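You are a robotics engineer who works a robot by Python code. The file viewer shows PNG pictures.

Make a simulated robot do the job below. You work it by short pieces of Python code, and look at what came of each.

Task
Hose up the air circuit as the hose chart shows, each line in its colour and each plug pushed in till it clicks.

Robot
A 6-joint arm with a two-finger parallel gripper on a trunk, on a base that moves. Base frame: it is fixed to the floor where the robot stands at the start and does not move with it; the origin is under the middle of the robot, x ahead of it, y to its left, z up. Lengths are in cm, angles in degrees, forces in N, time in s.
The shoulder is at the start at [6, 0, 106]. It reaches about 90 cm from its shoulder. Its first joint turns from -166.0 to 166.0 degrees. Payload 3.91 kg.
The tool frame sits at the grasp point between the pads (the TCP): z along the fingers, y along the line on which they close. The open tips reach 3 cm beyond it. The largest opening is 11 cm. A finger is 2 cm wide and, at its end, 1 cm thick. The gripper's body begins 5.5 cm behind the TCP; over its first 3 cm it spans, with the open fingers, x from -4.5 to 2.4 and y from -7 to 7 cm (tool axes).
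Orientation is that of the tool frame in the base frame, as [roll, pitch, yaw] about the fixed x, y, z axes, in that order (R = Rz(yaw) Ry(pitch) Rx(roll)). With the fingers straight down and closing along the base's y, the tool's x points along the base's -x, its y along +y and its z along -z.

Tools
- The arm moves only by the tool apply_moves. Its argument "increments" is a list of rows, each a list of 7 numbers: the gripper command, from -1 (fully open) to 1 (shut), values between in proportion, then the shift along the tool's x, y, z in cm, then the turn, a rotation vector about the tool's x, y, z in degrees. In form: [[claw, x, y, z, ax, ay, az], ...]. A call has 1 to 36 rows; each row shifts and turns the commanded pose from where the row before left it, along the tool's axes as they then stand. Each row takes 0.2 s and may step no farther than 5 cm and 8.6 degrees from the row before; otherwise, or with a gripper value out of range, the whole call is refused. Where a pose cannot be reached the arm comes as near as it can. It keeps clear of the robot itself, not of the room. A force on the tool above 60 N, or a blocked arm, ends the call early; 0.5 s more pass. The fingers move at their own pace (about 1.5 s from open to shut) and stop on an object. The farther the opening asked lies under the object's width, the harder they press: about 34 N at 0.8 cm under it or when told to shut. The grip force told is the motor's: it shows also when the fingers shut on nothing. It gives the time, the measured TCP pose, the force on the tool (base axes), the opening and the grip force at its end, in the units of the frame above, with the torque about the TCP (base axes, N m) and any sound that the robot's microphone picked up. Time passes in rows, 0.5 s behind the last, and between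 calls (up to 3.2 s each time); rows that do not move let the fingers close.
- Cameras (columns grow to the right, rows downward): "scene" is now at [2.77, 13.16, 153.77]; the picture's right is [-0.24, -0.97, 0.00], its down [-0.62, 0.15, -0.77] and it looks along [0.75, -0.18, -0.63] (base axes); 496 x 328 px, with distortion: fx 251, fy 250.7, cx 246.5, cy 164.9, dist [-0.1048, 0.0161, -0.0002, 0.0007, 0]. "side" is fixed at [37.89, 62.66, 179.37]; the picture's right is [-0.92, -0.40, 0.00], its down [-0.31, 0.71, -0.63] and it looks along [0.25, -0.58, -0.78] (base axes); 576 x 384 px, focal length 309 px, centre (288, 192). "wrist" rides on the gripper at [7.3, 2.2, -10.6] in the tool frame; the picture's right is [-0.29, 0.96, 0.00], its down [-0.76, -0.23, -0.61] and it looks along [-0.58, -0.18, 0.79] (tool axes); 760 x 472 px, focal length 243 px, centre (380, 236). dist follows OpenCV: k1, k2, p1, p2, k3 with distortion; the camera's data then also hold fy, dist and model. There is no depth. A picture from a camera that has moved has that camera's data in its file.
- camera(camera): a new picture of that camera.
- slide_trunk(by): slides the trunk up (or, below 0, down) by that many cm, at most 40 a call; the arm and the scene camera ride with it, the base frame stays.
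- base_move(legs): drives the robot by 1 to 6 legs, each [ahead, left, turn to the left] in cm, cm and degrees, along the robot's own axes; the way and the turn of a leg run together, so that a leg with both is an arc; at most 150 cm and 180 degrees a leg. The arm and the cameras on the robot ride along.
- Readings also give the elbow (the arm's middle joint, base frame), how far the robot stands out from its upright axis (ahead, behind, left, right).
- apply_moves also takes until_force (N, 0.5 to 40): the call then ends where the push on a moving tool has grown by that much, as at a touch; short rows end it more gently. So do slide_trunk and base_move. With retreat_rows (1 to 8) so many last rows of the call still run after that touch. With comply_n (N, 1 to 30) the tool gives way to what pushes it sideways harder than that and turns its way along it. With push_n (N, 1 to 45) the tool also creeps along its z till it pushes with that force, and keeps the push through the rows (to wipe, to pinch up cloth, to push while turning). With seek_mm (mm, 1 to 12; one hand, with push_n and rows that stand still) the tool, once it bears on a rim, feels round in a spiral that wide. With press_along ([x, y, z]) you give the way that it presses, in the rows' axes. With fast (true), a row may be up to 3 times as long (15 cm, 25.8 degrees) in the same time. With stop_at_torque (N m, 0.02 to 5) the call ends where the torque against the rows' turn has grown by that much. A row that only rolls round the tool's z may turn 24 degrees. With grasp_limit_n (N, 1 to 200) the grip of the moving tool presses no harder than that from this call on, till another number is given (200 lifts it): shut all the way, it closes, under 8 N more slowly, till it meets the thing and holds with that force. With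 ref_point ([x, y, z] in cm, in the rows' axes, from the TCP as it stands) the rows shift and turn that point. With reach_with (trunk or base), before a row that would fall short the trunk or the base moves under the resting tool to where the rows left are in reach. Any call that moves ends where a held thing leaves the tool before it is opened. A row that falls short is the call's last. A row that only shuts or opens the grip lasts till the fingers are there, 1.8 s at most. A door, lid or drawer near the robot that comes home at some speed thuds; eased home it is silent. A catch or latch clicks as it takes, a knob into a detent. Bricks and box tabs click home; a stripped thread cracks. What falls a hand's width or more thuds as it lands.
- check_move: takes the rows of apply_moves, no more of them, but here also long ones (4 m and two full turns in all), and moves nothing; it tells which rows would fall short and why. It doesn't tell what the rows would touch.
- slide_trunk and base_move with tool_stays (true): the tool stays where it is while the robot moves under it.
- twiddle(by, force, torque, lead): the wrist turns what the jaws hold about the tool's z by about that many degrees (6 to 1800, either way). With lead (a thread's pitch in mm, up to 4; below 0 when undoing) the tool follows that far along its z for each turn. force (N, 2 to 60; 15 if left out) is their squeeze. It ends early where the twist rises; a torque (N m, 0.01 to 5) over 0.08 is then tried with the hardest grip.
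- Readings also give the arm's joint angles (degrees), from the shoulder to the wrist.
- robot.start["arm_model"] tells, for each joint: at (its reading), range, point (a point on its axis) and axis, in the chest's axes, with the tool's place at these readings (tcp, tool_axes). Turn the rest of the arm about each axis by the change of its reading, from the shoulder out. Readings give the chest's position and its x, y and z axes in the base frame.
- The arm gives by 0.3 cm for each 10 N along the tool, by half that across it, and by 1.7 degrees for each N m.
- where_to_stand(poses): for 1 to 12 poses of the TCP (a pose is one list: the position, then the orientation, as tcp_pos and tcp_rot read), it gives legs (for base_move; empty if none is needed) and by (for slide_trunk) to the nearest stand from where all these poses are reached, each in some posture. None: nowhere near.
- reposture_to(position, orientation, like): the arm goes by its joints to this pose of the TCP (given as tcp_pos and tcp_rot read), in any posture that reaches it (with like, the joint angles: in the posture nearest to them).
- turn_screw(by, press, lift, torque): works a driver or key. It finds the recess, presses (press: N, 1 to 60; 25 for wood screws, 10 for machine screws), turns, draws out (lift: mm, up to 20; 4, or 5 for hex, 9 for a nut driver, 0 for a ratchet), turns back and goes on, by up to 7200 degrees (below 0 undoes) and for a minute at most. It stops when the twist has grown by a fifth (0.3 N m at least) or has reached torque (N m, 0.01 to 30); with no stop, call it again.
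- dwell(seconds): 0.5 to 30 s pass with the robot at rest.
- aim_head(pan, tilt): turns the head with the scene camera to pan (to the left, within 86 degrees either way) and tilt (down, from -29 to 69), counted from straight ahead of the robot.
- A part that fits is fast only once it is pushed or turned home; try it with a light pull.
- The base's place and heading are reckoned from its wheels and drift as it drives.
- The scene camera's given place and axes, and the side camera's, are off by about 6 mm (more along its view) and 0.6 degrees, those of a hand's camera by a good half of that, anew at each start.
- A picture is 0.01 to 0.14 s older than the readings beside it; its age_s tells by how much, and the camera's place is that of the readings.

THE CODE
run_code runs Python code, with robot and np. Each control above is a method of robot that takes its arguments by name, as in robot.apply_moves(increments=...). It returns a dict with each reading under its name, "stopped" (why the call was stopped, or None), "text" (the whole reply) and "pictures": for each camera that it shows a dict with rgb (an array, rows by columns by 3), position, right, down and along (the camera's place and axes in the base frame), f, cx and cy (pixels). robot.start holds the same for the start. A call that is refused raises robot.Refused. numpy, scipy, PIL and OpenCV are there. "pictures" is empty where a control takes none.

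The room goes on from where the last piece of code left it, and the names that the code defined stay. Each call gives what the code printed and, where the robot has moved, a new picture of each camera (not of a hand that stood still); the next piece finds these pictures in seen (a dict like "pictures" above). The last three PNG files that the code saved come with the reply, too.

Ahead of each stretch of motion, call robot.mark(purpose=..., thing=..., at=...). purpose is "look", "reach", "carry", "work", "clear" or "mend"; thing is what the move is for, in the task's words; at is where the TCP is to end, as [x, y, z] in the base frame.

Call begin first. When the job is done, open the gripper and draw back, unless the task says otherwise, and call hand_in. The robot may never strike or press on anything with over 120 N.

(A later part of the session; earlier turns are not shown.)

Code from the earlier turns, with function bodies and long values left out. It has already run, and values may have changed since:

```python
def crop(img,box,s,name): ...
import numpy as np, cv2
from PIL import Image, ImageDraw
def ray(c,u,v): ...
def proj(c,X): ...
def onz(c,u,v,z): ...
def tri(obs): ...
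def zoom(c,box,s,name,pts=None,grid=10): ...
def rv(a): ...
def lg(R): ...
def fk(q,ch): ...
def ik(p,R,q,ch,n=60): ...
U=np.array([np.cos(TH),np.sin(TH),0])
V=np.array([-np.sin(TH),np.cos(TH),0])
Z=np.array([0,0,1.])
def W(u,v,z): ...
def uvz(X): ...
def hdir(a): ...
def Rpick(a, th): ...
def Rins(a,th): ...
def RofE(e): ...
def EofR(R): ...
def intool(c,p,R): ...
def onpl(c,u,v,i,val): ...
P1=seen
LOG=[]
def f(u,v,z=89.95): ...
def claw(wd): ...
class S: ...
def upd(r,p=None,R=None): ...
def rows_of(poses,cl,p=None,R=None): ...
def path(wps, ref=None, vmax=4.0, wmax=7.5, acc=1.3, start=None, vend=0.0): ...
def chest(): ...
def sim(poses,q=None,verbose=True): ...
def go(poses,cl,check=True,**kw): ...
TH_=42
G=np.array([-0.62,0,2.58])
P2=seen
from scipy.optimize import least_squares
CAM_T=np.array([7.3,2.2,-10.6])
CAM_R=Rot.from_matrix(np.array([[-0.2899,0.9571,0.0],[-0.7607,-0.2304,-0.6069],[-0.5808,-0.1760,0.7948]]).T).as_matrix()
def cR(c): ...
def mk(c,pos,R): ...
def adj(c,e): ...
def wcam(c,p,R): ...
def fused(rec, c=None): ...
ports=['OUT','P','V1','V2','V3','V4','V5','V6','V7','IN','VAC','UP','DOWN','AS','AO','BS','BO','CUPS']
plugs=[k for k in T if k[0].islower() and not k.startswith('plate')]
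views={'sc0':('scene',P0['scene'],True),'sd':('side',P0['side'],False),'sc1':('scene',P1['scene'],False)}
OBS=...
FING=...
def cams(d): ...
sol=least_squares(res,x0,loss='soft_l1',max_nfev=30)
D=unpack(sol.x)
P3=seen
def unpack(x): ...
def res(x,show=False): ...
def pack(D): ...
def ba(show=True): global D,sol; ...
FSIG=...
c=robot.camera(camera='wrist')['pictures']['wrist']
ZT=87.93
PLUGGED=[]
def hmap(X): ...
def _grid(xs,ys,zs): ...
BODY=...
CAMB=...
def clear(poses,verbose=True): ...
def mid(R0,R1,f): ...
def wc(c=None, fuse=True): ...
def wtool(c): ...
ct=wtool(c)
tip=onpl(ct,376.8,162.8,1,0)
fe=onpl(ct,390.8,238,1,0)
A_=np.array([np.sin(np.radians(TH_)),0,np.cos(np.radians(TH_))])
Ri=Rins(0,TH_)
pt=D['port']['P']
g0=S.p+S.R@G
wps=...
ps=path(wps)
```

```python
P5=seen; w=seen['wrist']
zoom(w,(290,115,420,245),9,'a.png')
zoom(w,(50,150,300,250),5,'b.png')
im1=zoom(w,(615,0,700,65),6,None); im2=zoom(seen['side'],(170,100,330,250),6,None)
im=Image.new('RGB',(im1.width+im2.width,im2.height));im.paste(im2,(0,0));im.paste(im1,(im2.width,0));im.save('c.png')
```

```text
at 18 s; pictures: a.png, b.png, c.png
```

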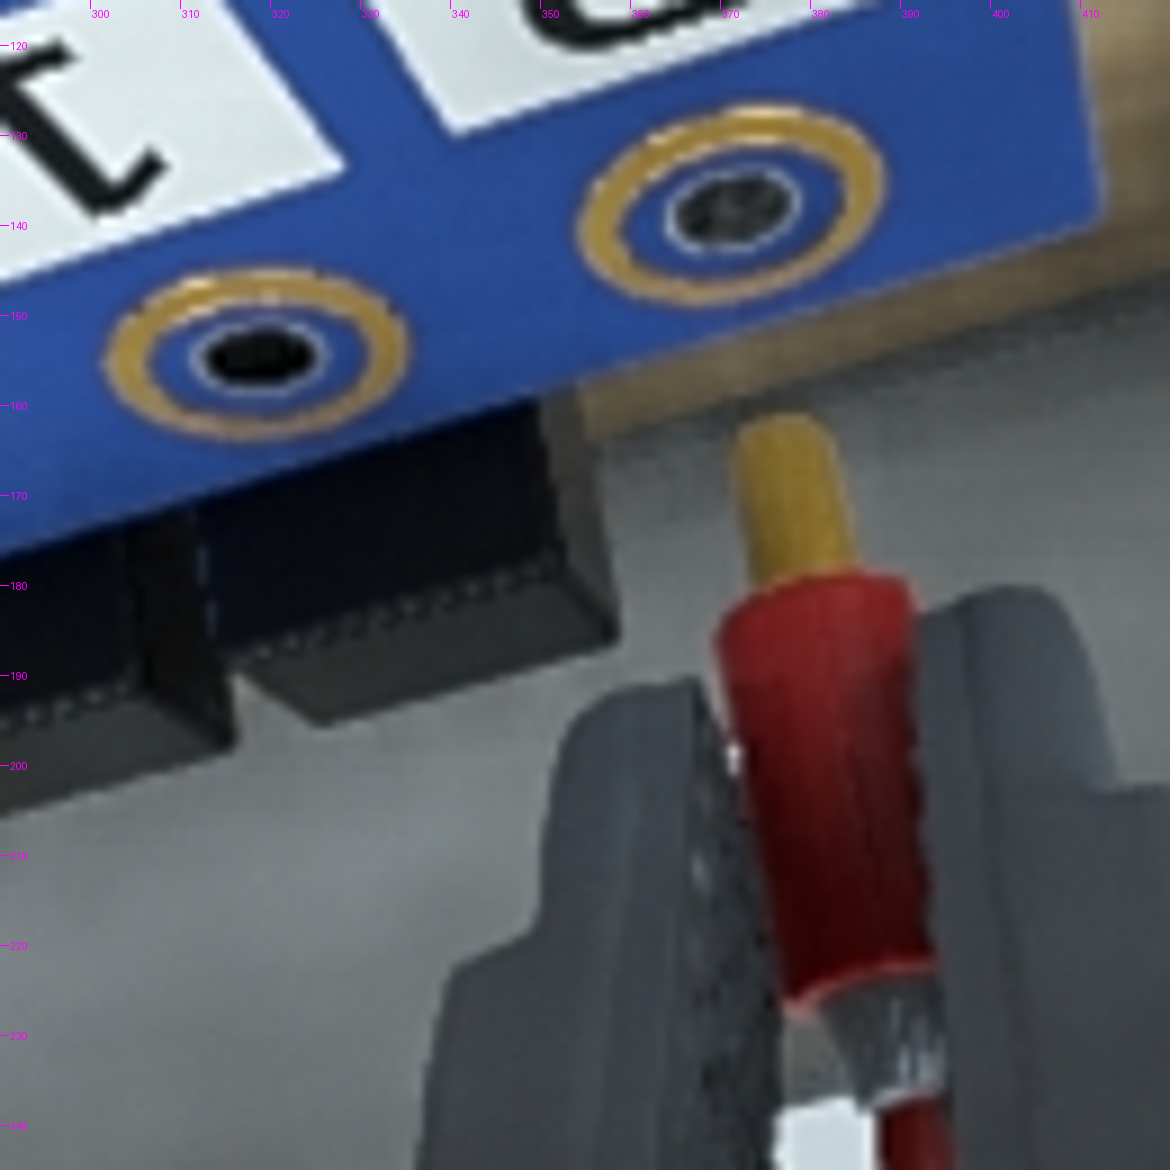

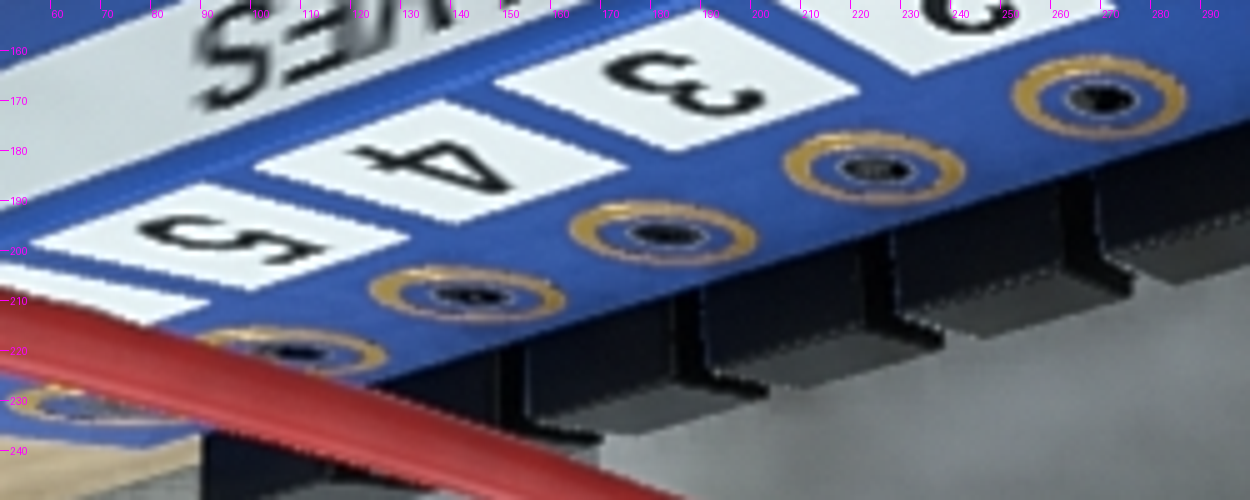

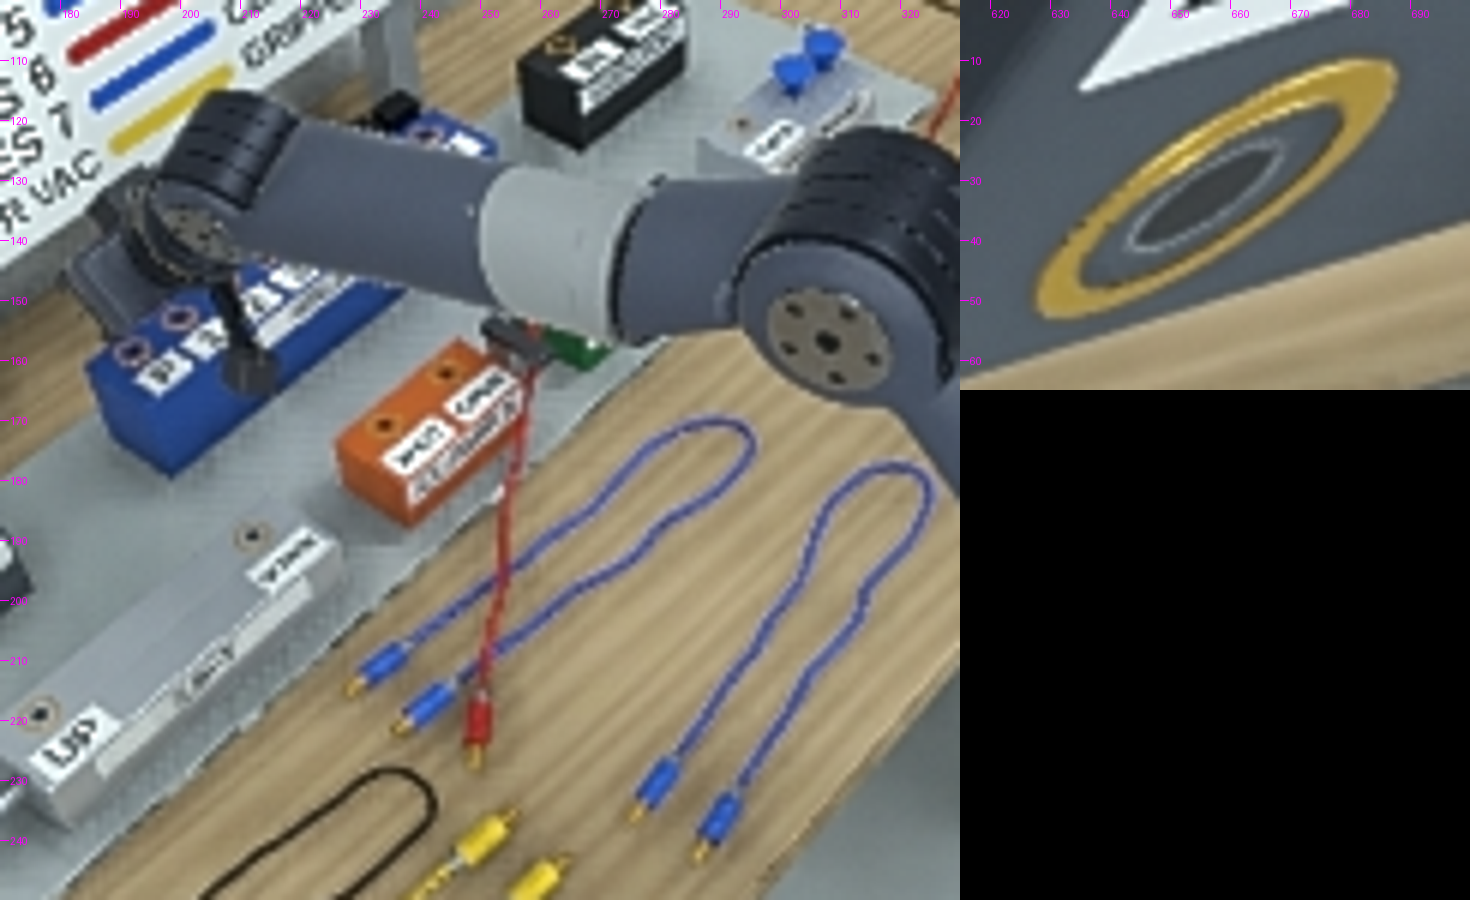

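```python
views['w5']=('wrist',wcam(P5['wrist'],*fused(LOG[5],P5['wrist'])),False)
for k,uv in {'P':(371.4,138.4),'V1':(318.9,154.7),'V2':(270.4,169.7),'V3':(225.1,183.8),'V4':(183.2,196.8),'V5':(144.2,209),'V6':(108.3,220.2),'OUT':(655.8,32.5)}.items(): OBS.append(('w5',k,0,*uv,0.3))
res0=res
VL=['P','V1','V2','V3','V4','V5','V6','V7']
def res(x,show=False):
    d=unpack(x);X=np.array([d['port'][k] for k in VL])
    ex=list((np.diff(X,2,axis=0)/0.005).ravel())+[(X[0,2]-X[-1,2])/0.02]
    Fz=np.array([d['port'][k][2] for k in ['UP','DOWN','AS','AO','BS','BO']]); ex+=list((Fz-Fz.mean())/0.1)
    return np.r_[res0(x,show),ex]
ba(False)
for k in ports: print(k,D['port'][k].round(2))
w=wc(P5['wrist']);ct=wtool(w)
print('tip',proj(ct,G+3.35*A_),'G',uvz(S.p+S.R@G),uvz(fused(LOG[5],P5['wrist'])[0]+fused(LOG[5],P5['wrist'])[1]@G))
print('P from ray',uvz(onz(w,371.4,138.4,D['port']['P'][2])))
```

```text
40.40600000581353 466
wrist [-0.28 -0.15  0.37 -0.61  0.23  0.05]
scene [-0.21  0.21  0.14 -0.07 -0.07 -0.41]
side [-0.37  0.57  0.36 -0.39 -0.11  0.03]
drift [0.16 0.01 0.01]
zp 88.59
fw 0.97
fz 3.01
st 2.78
sf -2.27
{'sc0': [np.float64(0.01), np.float64(0.0), np.float64(-0.0), np.float64(0.01), np.float64(0.02), np.float64(0.01)], 'sd': [np.float64(-0.0), np.float64(0.01), np.float64(0.0), np.float64(-0.0), np.float64(-0.0), np.float64(0.0)], 'sc1': [np.float64(-0.01), np.float64(0.0), np.float64(0.0), np.float64(-0.01), np.float64(-0.02), np.float64(-0.01)], 'w0': [np.float64(0.01), np.float64(0.01), np.float64(-0.01), np.float64(-0.01), np.float64(0.03), np.float64(0.0)], 'w1': [np.float64(-0.01), np.float64(-0.01), np.float64(0.01), np.float64(0.0), np.float64(-0.0), np.float64(-0.01)], 'w2': [np.float64(0.05), np.float64(0.02), np.float64(-0.01), np.float64(-0.01), np.float64(0.01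), np.float64(0.03)], 'w3': [np.float64(-0.03), np.float64(-0.0), np.float64(0.0), np.float64(-0.02), np.float64(-0.0), np.float64(-0.02)], 'w5': [np.float64(-0.0), np.float64(-0.26), np.float64(-0.05), np.float64(0.05), np.float64(-0.04), np.float64(0.01)]}
OUT [100.67  43.7   94.72]
P [100.64  26.89  95.69]
V1 [100.62  23.08  95.69]
V2 [100.6   19.28  95.69]
V3 [100.58  15.47  95.68]
V4 [100.56  11.67  95.68]
V5 [100.54   7.86  95.68]
V6 [100.52   4.06  95.68]
V7 [100.5    0.26  95.68]
IN [100.54 -14.29  94.78]
VAC [100.62 -20.85  94.65]
UP [85.8  47.78 93.18]
DOWN [85.57 31.75 93.29]
AS [85.57 20.5  93.26]
AO [85.55 14.88 93.21]
BS [85.44  3.51 93.28]
BO [85.45 -2.21 93.24]
CUPS [ 85.17 -16.26  93.46]
tip [376.19559813 163.48703221] G [100.68131186  26.90878001 101.01690594] [100.66020001  26.8070414  101.19129247]
P from ray [101.15095808  26.7838973   95.68677658]
at 18 s; pictures: none, as the robot has not moved
```

```python
pt=D['port']['P']
gt=W(pt[0]+0.03,pt[1],pt[2]+3.35)
robot.mark(purpose="work",thing="red hose plug into VALVES P",at=list(gt-Z*1.4-Ri@G))
ps=[(gt+Z*h-Ri@G,Ri) for h in [1.5,1.0,0.6,0.35,0.1,-0.1,-0.3,-0.5,-0.7]]
r=go(ps,1.0,until_force=5)
print('G',uvz(S.pm+S.Rm@G),'tip depth',pt[2]+3.35-(S.pm+S.Rm@G)[2])
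w=wc();zoom(w,(330,130,430,250),8,'a.png')
```

```text
sim n 9 ok True min [-14.  50.  45. -15.  41.  20.] max [-14.  52.  47. -13.  45.  22.] step [0. 0. 1. 1. 1. 1.] end [-14.  52.  47. -15.  41.  22.]
#6 t20.6 tcp(uvz) [ 98.34  26.78 100.18] err [0. 0. 0.] [0. 0. 0.] F [-3.  -1.3 -0.8] T [-0.02  0.13 -0.06] w 1.35 34.5 q [-13.9  51.4  46.8 -14.5  42.1  21.6] chestz 98.28 stop: stopped in row 9: the force on the tool changed by as much as was asked; the commanded pose now lies on the row's line, as far along as the tool got ["joints allow a turn about the tool's z of: [150.0, -190.0]", "stopped in row 9: the force on the tool changed by as much as was asked; the commanded pose now lies on the row's line, as far along as the tool got"]
G [100.51981818  26.77086104  98.66614272] tip depth 0.3706338681839867
at 21 s; pictures: scene, wrist, side, a.png
```

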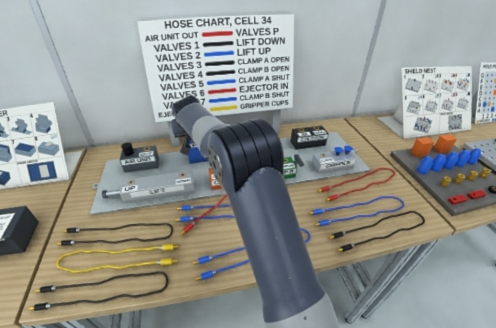

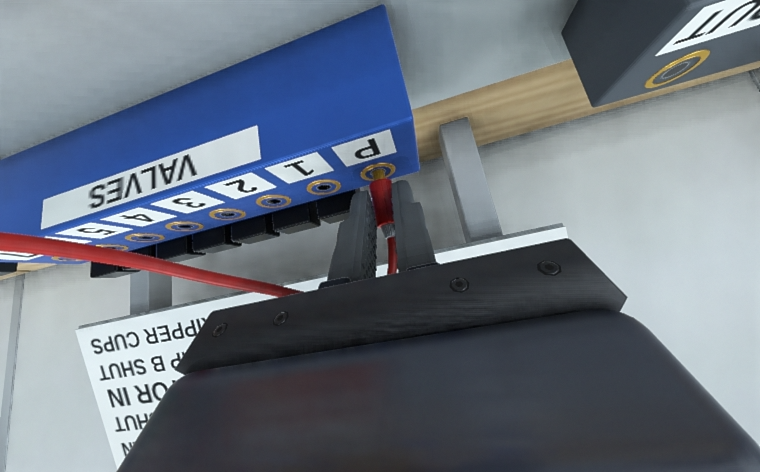

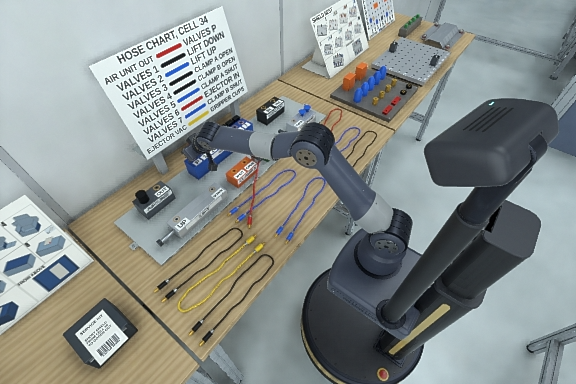

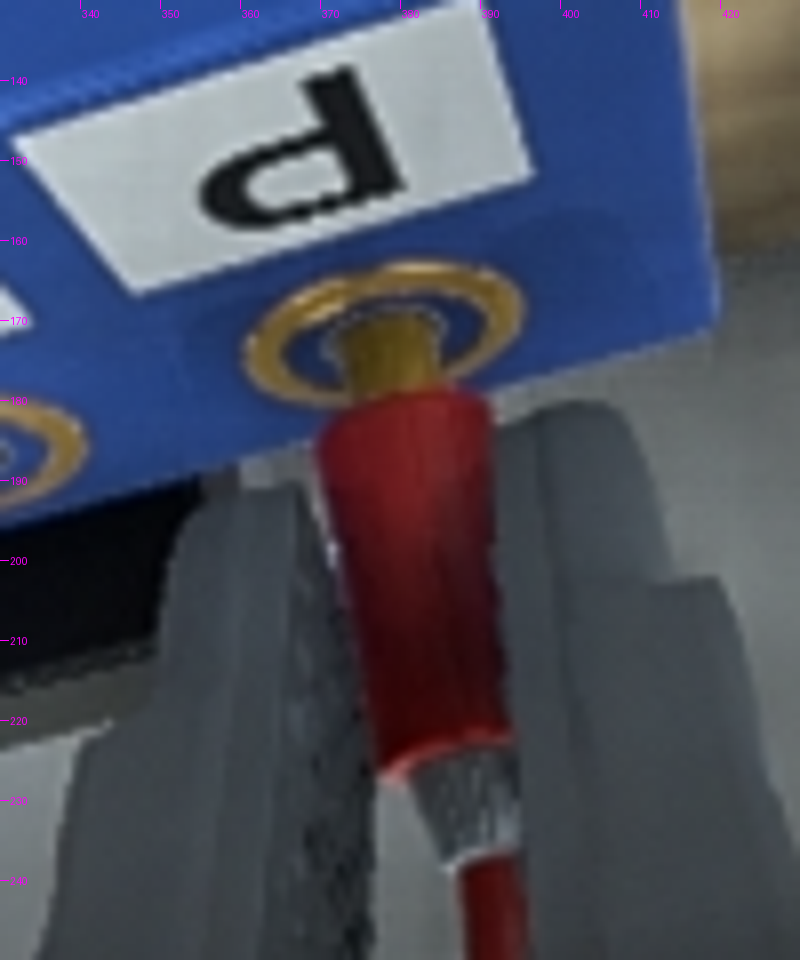

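```python
S.R=Ri.copy(); S.p=(gt-Ri@G); S.p[2]=S.pm[2]
ps=[(S.p-Z*0.15*(i+1)-U*min(0.06,0.03*(i+1)),Ri) for i in range(11)]
r=go(ps,1.0,until_force=20)
print('G',uvz(S.pm+S.Rm@G),'tip depth',pt[2]+3.35-(S.pm+S.Rm@G)[2])
w=wc();zoom(w,(330,130,430,250),8,'a.png')
```

```text
sim n 11 ok True min [-14.  51.  47. -15.  39.  22.] max [-14.  52.  49. -14.  42.  23.] step [0. 0. 0. 0. 1. 0.] end [-14.  52.  49. -15.  39.  23.]
#7 t23.1 tcp(uvz) [98.36 26.84 99.46] err [-0.07 -0.05  0.93] [-0.2 -0.7 -0.1] F [-1.1 -3.4  8.3] T [-0.08 -0.13 -0.06] w 1.35 33.0 q [-14.   51.3  48.8 -15.7  39.2  22.9] chestz 98.25 stop: None ["joints allow a turn about the tool's z of: [150.0, -190.0]", 'heard: snap']
G [100.56311405  26.82661929  97.98440533] tip depth 1.0523712525585012
at 23 s; pictures: scene, wrist, side, a.png
```

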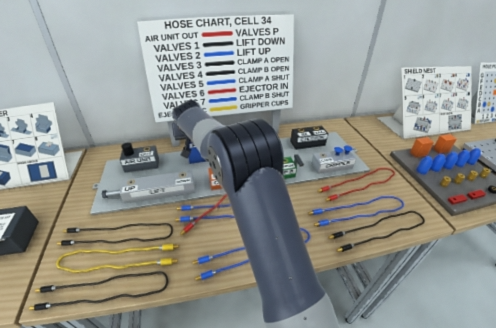

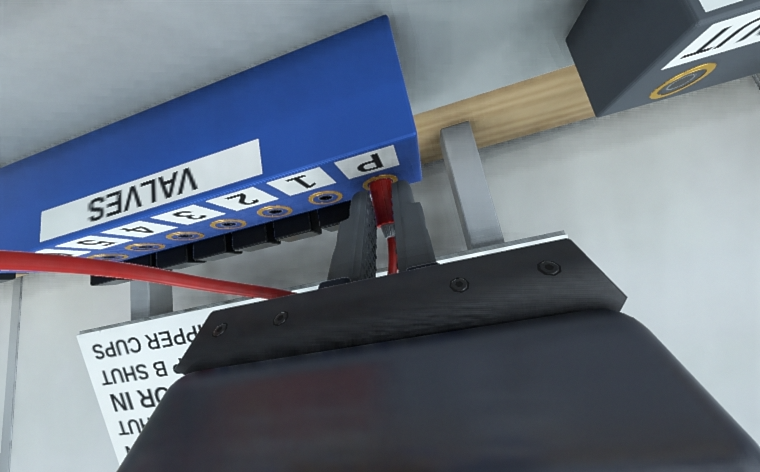

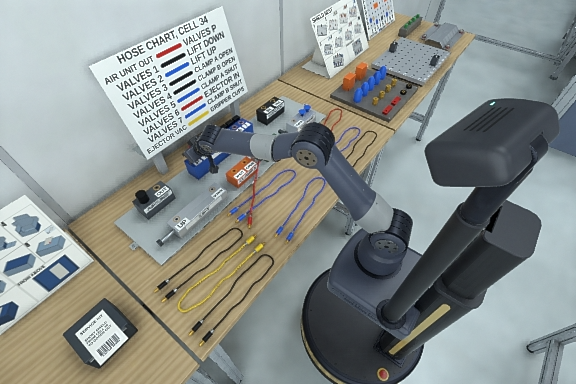

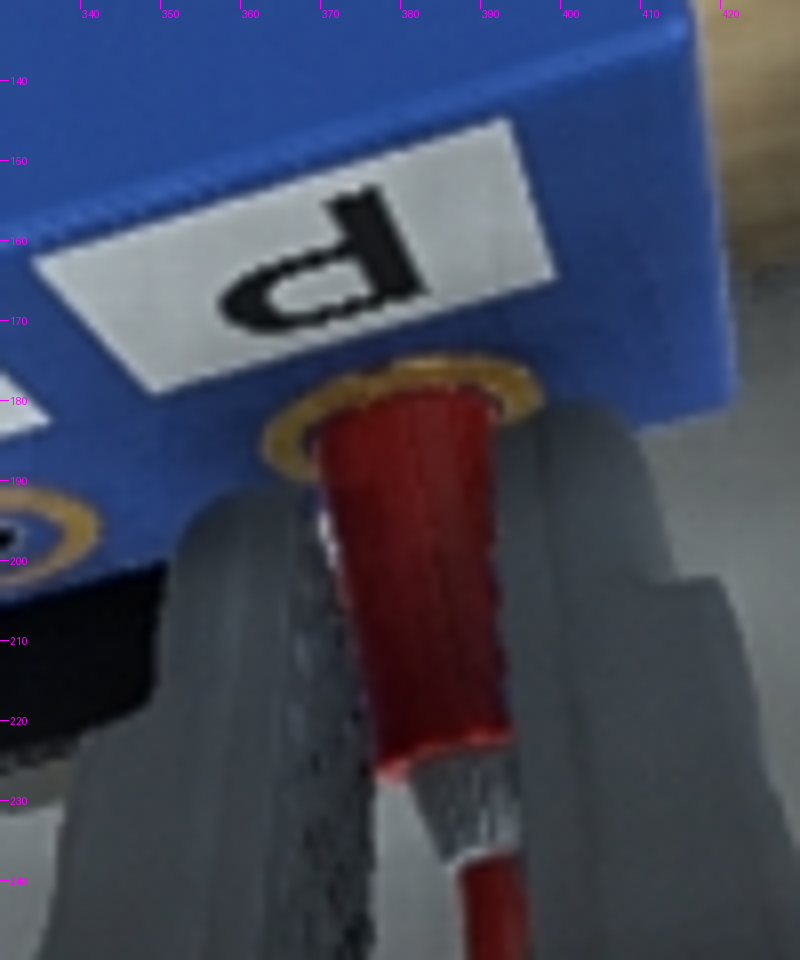

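```python
robot.mark(purpose="work",thing="red hose plug in VALVES P, light pull",at=list(S.pm+Z*0.1))
ps=[(S.p+Z*0.08*(i+1),Ri) for i in range(7)]
r=go(ps,1.0,until_force=12,check=False)
print('G',uvz(S.pm+S.Rm@G),'tip depth',pt[2]+3.35-(S.pm+S.Rm@G)[2])
w=wc();zoom(w,(330,130,430,250),8,'a.png')
```

```text
#8 t24.6 tcp(uvz) [98.4  26.85 99.45] err [-0.03 -0.04  0.36] [-0.2 -0.2 -0.1] F [-0.4 -2.5  2.8] T [-0.08 -0.08 -0.04] w 1.35 33.9 q [-14.   51.5  48.3 -15.4  40.   22.6] chestz 98.25 stop: None ["joints allow a turn about the tool's z of: [150.0, -190.0]"]
G [100.58899864  26.836138    97.95521711] tip depth 1.0815594771235624
at 25 s; pictures: scene, wrist, side, a.png
```

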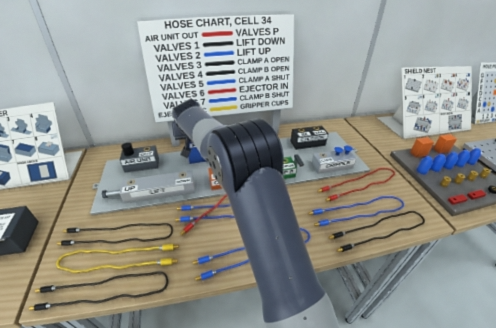

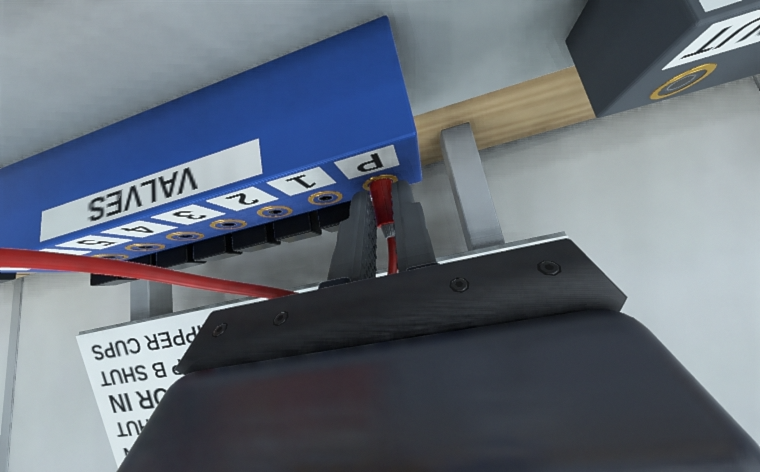

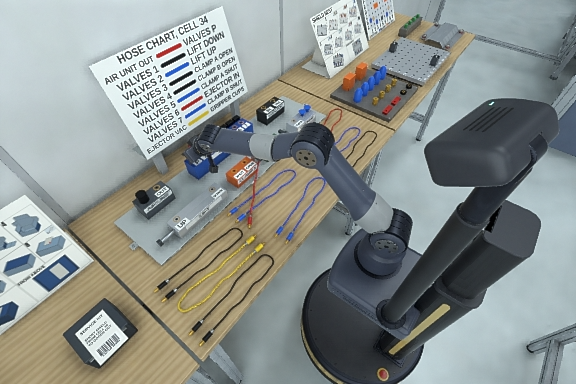

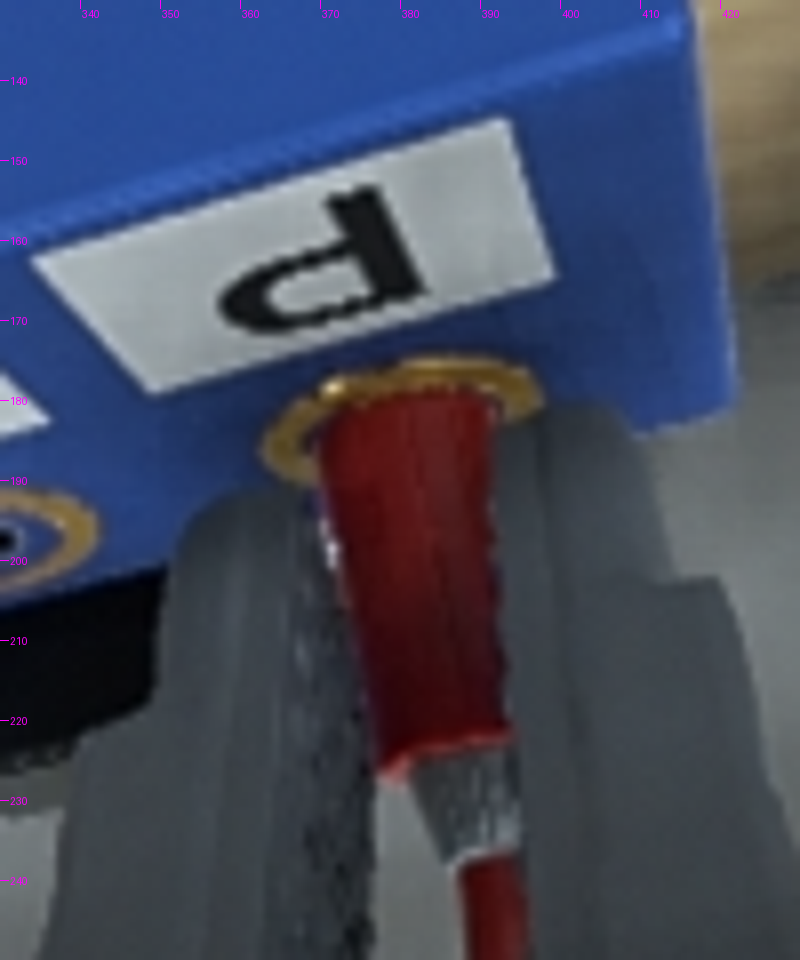

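```python
ps=[(S.p+Z*0.2*(i+1),Ri) for i in range(4)]
r=go(ps,1.0,until_force=10,check=False)
print('G',uvz(S.pm+S.Rm@G),'tip depth',pt[2]+3.35-(S.pm+S.Rm@G)[2])
w=wc();zoom(w,(330,130,430,250),8,'a.png')
zoom(seen['side'],(210,150,300,260),9,'b.png')
zoom(seen['scene'],(160,185,240,250),10,'c.png')
```

```text
#9 t25.8 tcp(uvz) [98.43 26.92 99.47] err [ 0.01  0.03 -0.42] [-0.3  0.7 -0.3] F [ 0.4 -3.3 -9. ] T [-0.06  0.15 -0.06] w 1.35 34.6 q [-14.   51.6  47.3 -14.7  41.6  21.9] chestz 98.29 stop: None ["joints allow a turn about the tool's z of: [150.0, -190.0]"]
G [100.59945547  26.89800354  97.9409868 ] tip depth 1.0957897796191958
at 26 s; pictures: scene, wrist, side, a.png, b.png, c.png
```

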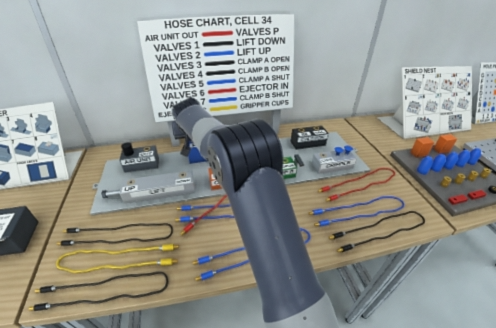

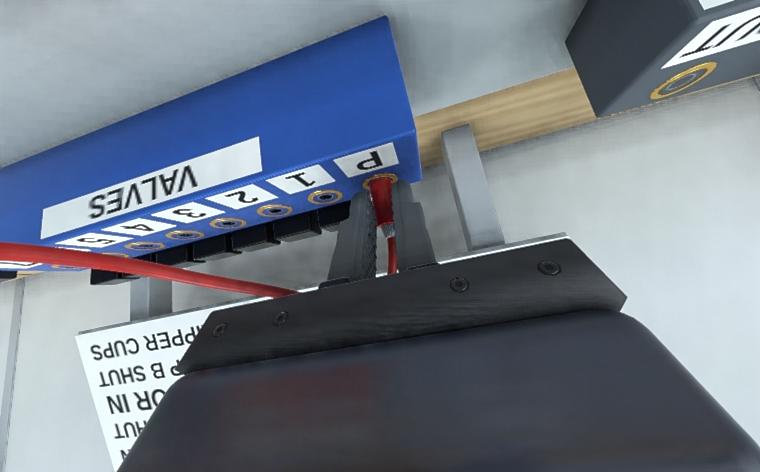

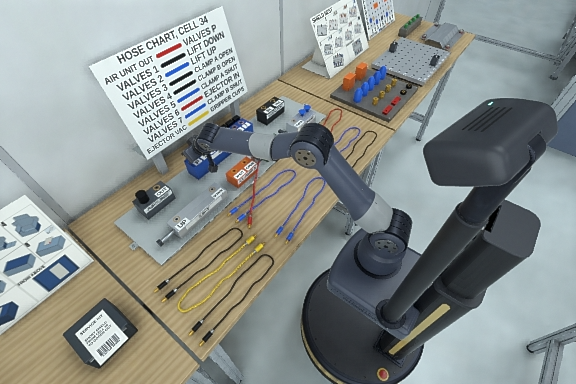

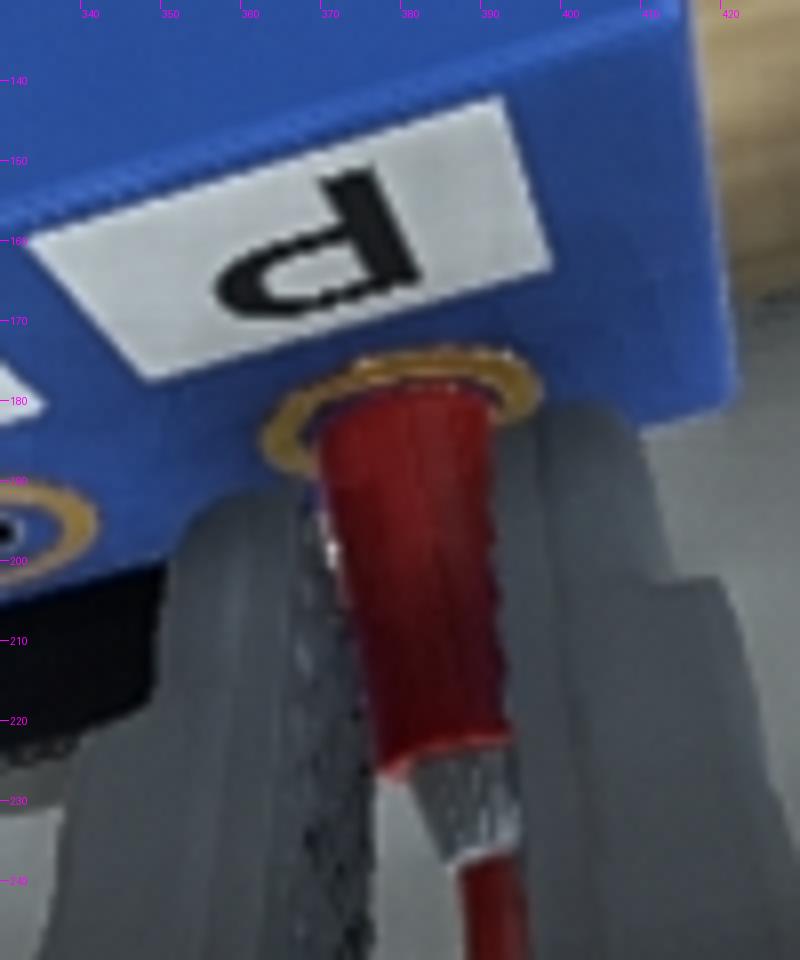

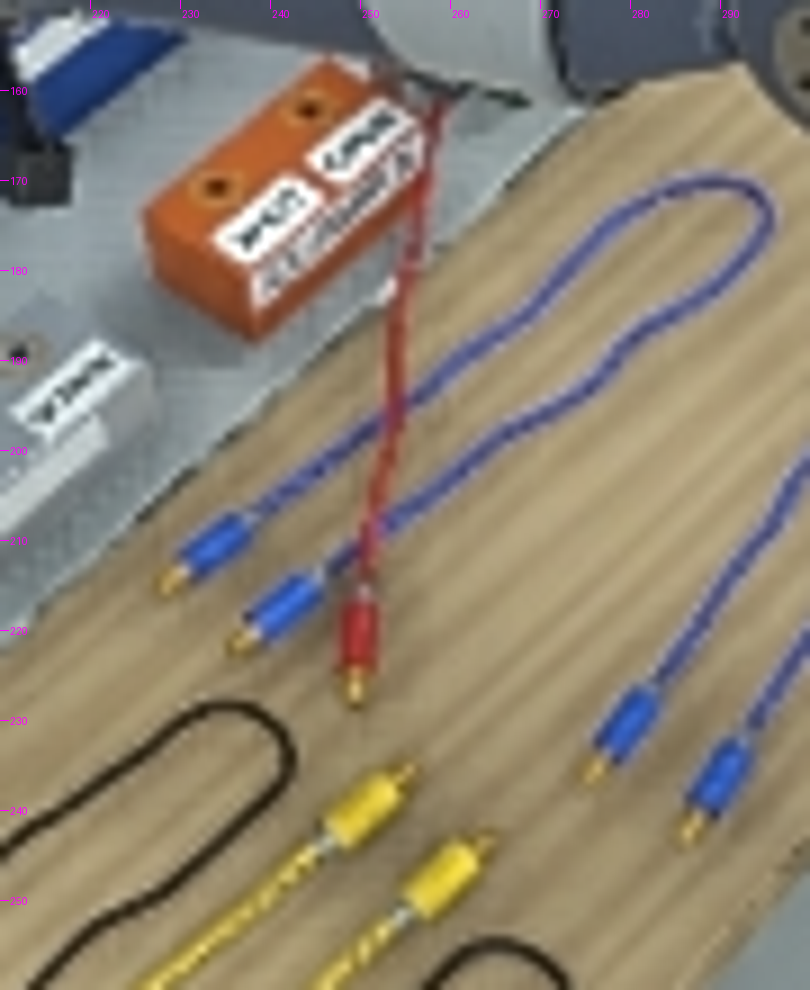

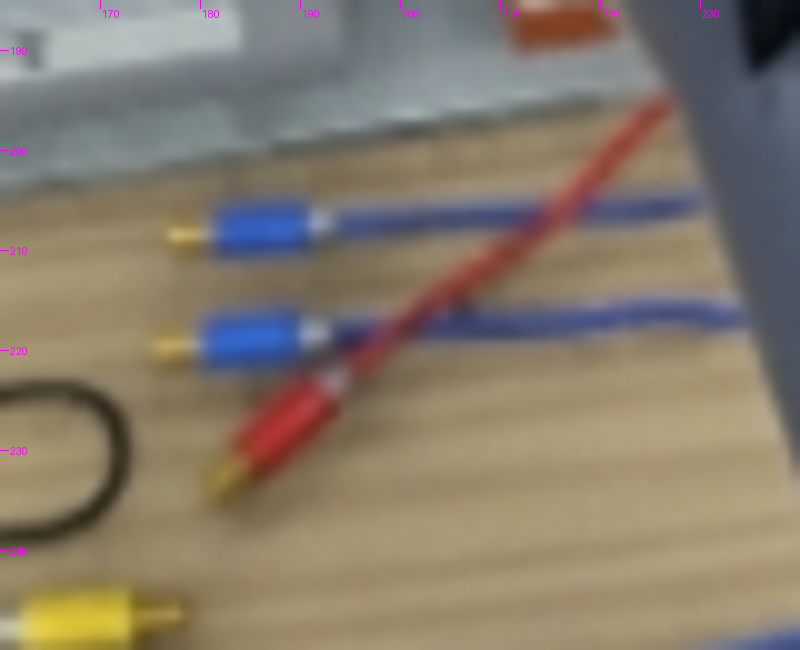

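```python
PLUGGED.append('P')
def fc(name,c=None):
    c=seen[name] if c is None else c
    if name=='side': return adj(c,D['side']+D['pn']['sd'])
    # the head stands still: keep its fitted pose
    cc=cams(D)['sc1']; cc=dict(cc); cc['rgb']=c['rgb']; return cc
sd_=fc('side');sc_=fc('scene')
print(seen['scene']['position'],P1['scene']['position'])
a=tri([(sd_,249.3,228.3),(sc_,181,234.3)]);b=tri([(sd_,250.3,214.7),(sc_,194.3,222.3)])
print(uvz(a[0]),a[1],uvz(b[0]),b[1])
A=uvz(onz(sd_,249.3,228.3,88.6));B=uvz(onz(sd_,250.3,214.7,88.7));print(A,B,np.degrees(np.arctan2(*(A-B)[1::-1])))
hd=132;Rg=Rpick(hd,TH_);cen=(A+B)/2+0.25*(B-A)/np.linalg.norm(B-A)
g=W(cen[0],cen[1],88.6)-0.55*hdir(hd)
g0=S.p+S.R@G-Z*0.4
wps=[(g0-S.R[:,2]*4,S.R),(W(88,28,105),mid(S.R,Rg,0.3)),(g+Z*10+U*3,mid(S.R,Rg,0.85)),(g+Z*3.5,Rg)]
ps=path(wps);clear(ps);ok,Qs=sim(ps);print(Qs.round())
```

```text
[ 29.43  18.95 146.02] [ 29.17  18.93 146.06]
[66.87722842 33.7247319  87.95539814] [0.07, 0.07] [69.82002025 29.71489365 88.695462  ] [0.08, 0.08]
[66.48872842 34.02298524 88.6       ] [69.89926821 29.66684927 88.7       ] 128.0583781343326
clear [('body', 7.1, 17), ('cam', 8.4, 0), ('fing', 1.9, 0)]
sim n 18 ok True min [-15.  39.  46. -15.  41.  22.] max [-7. 52. 70. 38. 97. 49.] step [1. 5. 4. 4. 9. 3.] end [-7. 46. 70. 38. 95. 47.]
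[[-14.  52.  47. -15.  42.  22.]
 [-14.  50.  49. -15.  41.  22.]
 [-14.  47.  52. -15.  41.  23.]
 [-15.  42.  56. -14.  43.  24.]
 [-15.  40.  54. -10.  53.  24.]
 [-15.  40.  51.  -7.  61.  26.]
 [-15.  40.  48.  -3.  70.  27.]
 [-15.  40.  46.   0.  77.  30.]
 [-14.  40.  46.   4.  82.  33.]
 [-14.  40.  46.   7.  87.  36.]
 [-13.  40.  48.  11.  90.  39.]
 [-13.  40.  50.  15.  93.  42.]
 [-12.  39.  53.  19.  94.  44.]
 [-11.  40.  57.  24.  96.  47.]
 [-10.  40.  60.  28.  96.  48.]
 [ -9.  41.  64.  32.  97.  49.]
 [ -8.  43.  68.  35.  96.  48.]
 [ -7.  45.  69.  37.  95.  48.]
 [ -7.  46.  70.  38.  95.  47.]]
at 26 s; pictures: none, as the robot has not moved
```

```python
def release(dz=-0.4):
    robot.mark(purpose="clear",thing="hose plug, let go",at=list(S.p+Z*dz))
    return [(S.p+Z*dz,S.R),(S.p+Z*dz,S.R)]
OPEN=claw(2.6)
hd=130;Rg=Rpick(hd,TH_);g=W(68.4,31.5,88.6)-0.55*hdir(hd)
p_=S.p-Z*0.4;R_=S.R.copy();g0=p_+R_@G
wps=[(g0-R_[:,2]*4,R_),(W(88,28,105),mid(R_,Rg,0.3)),(g+Z*10+U*3,mid(R_,Rg,0.85)),(g+Z*3.5,Rg)]
ps=path(wps,start=(p_,R_))
go(release(),OPEN,check=False)
robot.mark(purpose="reach",thing="red hose, second plug",at=list(ps[-1][0]))
r=go(ps,OPEN)
w=wc();zoom(w,(330,140,480,280),8,'a.png')
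zoom(robot.camera(camera='side')['pictures']['side'],(150,100,330,250),6,'b.png')
```

```text
#10 t26.7 tcp(uvz) [98.47 27.02 99.62] err [0.04 0.13 0.13] [ 0.   0.1 -0.1] F [-0.7 -0.5  0.1] T [-0.02  0.    0.01] w 2.65 0.1 q [-14.   51.5  47.7 -14.8  40.7  22.3] chestz 98.27 stop: None ["joints allow a turn about the tool's z of: [150.0, -190.0]"]
sim n 18 ok True min [-15.  39.  46. -15.  41.  22.] max [-6. 52. 71. 38. 96. 50.] step [1. 5. 4. 4. 9. 3.] end [-6. 46. 71. 38. 94. 48.]
#11 t30.6 tcp(uvz) [69.56 29.95 94.43] err [-0.15  0.02  0.14] [ 0.2  0.1 -0.1] F [-0.  -0.7  0. ] T [ 0.02  0.03 -0.03] w 2.65 0.0 q [-6.1 45.5 71.4 38.7 93.7 48.2] chestz 98.27 stop: None ["joints allow a turn about the tool's z of: [120.0, -220.0]"]
at 31 s; pictures: scene, wrist, side, a.png, b.png
```

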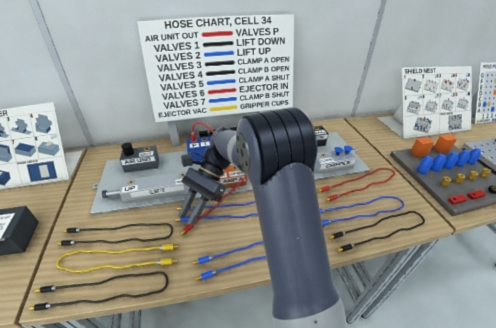

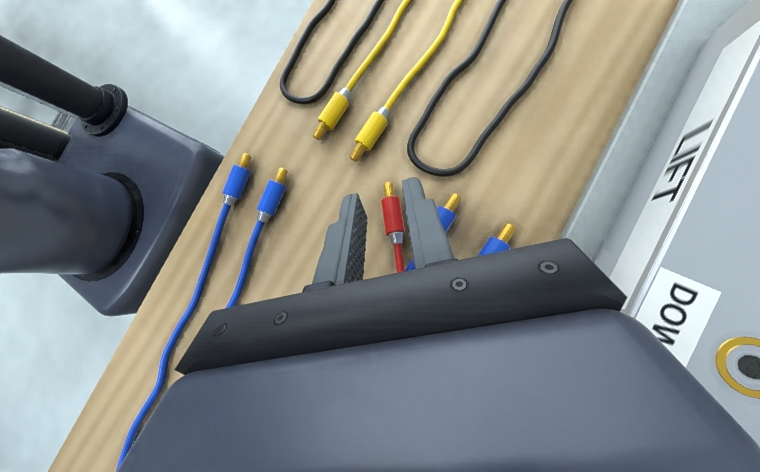

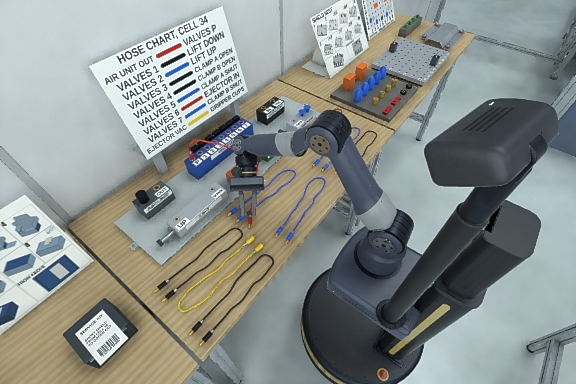

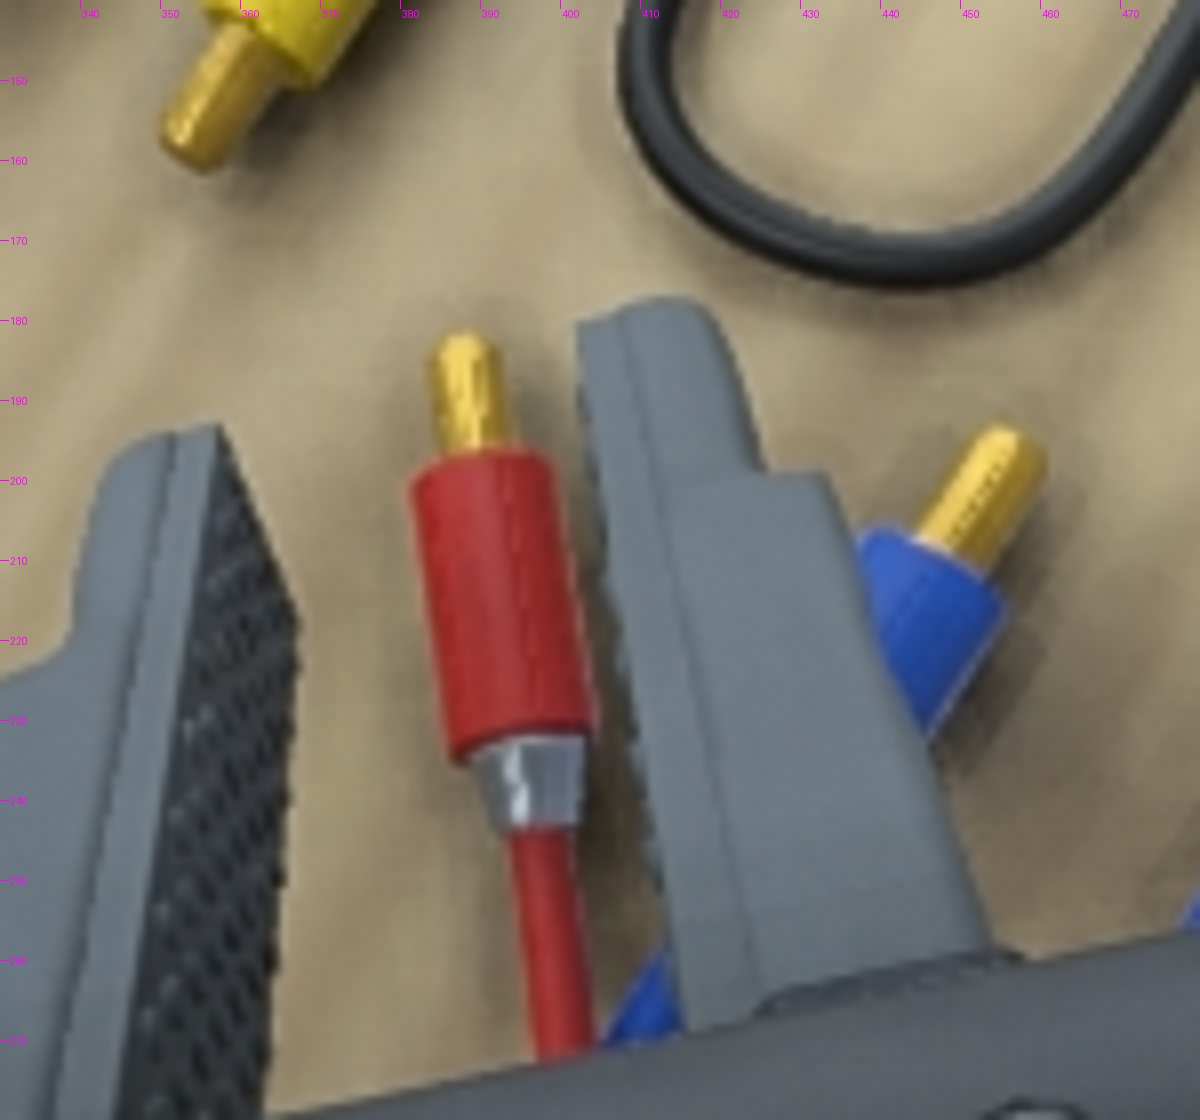

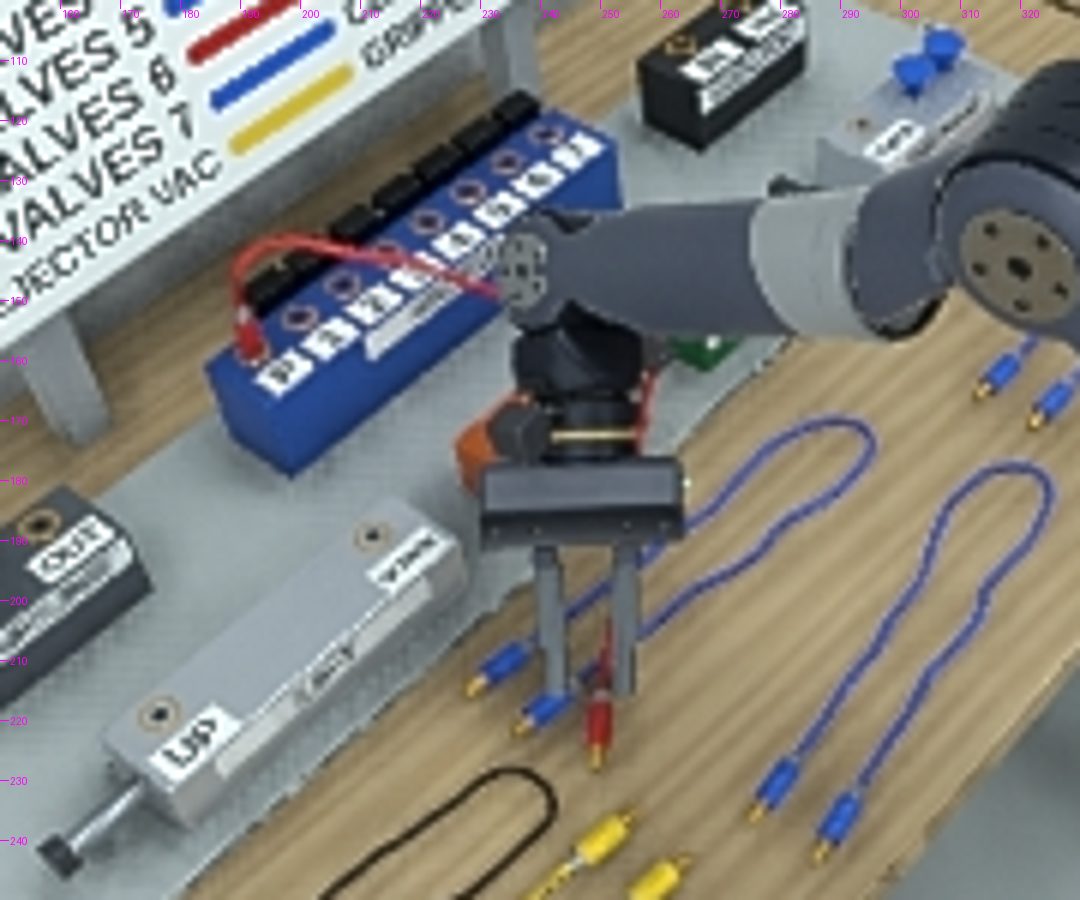

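```python
c3=cams(D)['w3']
for uv in [(371.5,184),(393,180.5),(378.5,226.5),(402.5,222.5),(373.5,165),(384.8,163.5),(379,161)]: print(uvz(onz(c3,*uv,88.59)).round(2))
open('lib6.py','w').write('''
PROF=[(2.78,0.24),(2.66,0.33),(1.33,0.33),(1.33,0.68),(-1.40,0.68),(-1.40,0.55),(-2.27,0.36)]
def basis(a):
    a=a/np.linalg.norm(a); b=np.cross(a,[0.3,0.5,0.8]); b/=np.linalg.norm(b); return a,b,np.cross(a,b)
def outline(c,cen,a):
    a,b,e=basis(a); t=np.linspace(0,2*np.pi,48)
    circ=lambda s,r: proj(c,cen+s*a+r*(np.outer(np.cos(t),b)+np.outer(np.sin(t),e)))
    parts=[np.vstack([circ(*PROF[i]) for i in ix]) for ix in((0,1,2),(3,4),(5,6))]
    return [cv2.convexHull(p.astype('float32'))[:,0] for p in parts]
def over(c,cen,a,name,s=8,half=55,extra=None,ctr=None):
    u,v=proj(c,cen) if ctr is None else ctr
    x0,y0=int(u-half*0.8),int(v-half)
    im=zoom(c,(x0,y0,x0+int(1.6*half),y0+2*half),s,None,pts=extra); d=ImageDraw.Draw(im)
    for h in outline(c,cen,a):
        q=[((x-x0)*s,(y-y0)*s) for x,y in h]; d.line(q+q[:1],fill=(0,255,0))
    if name: im.save(name)
    return im
def lie(c,tipuv,feuv,z=88.6,zf=None):
    A=onz(c,*tipuv,z);B=onz(c,*feuv,z if zf is None else zf);L=np.linalg.norm(A-B);a=(A-B)/L
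    cen=(A+B)/2-0.255*a; hd=np.degrees(np.arctan2(a@V,a@U))
    print('centre',uvz(cen).round(2),'heading',round(hd,1),'len',round(L,2),'(5.05)')
    return cen,a,hd
def side_by_side(ims,name):
    im=Image.new('RGB',(sum(i.width for i in ims),max(i.height for i in ims)));x=0
    for i in ims: im.paste(i,(x,0));x+=i.width
    im.save(name)
''')
exec(open('lib6.py').read())
cen,a,hd=lie(w,(387.9,181.9),(397.5,244.3))
pu,pv,aa=D['plug']['r1b']
c3=dict(c3)
side_by_side([over(w,cen,a,None),over(c3,W(pu,pv,88.59),hdir(aa),None)],'a.png')
for k,uv in [('ya tip',(354.5,158.5)),('b1b tip',(457,195))]: print(k,uvz(onz(w,*uv,88.6)).round(2))
for k in ['ya','b1b']:
    pu,pv,aa=D['plug'][k];print(uvz(W(pu,pv,88.6)+2.78*hdir(aa)).round(2))
```

```text
[61.63 30.93 88.59]
[63.01 30.71 88.59]
[61.4  28.1  88.59]
[62.9  27.92 88.59]
[62.06 32.14 88.59]
[62.79 31.99 88.59]
[62.47 32.29 88.59]
centre [68.14 31.63 88.6 ] heading 126.5 len 5.06 (5.05)
ya tip [62.92 34.54 88.6 ]
b1b tip [71.74 35.06 88.6 ]
[62.88 34.44 88.6 ]
[71.94 35.09 88.6 ]
at 31 s; pictures: a.png
```

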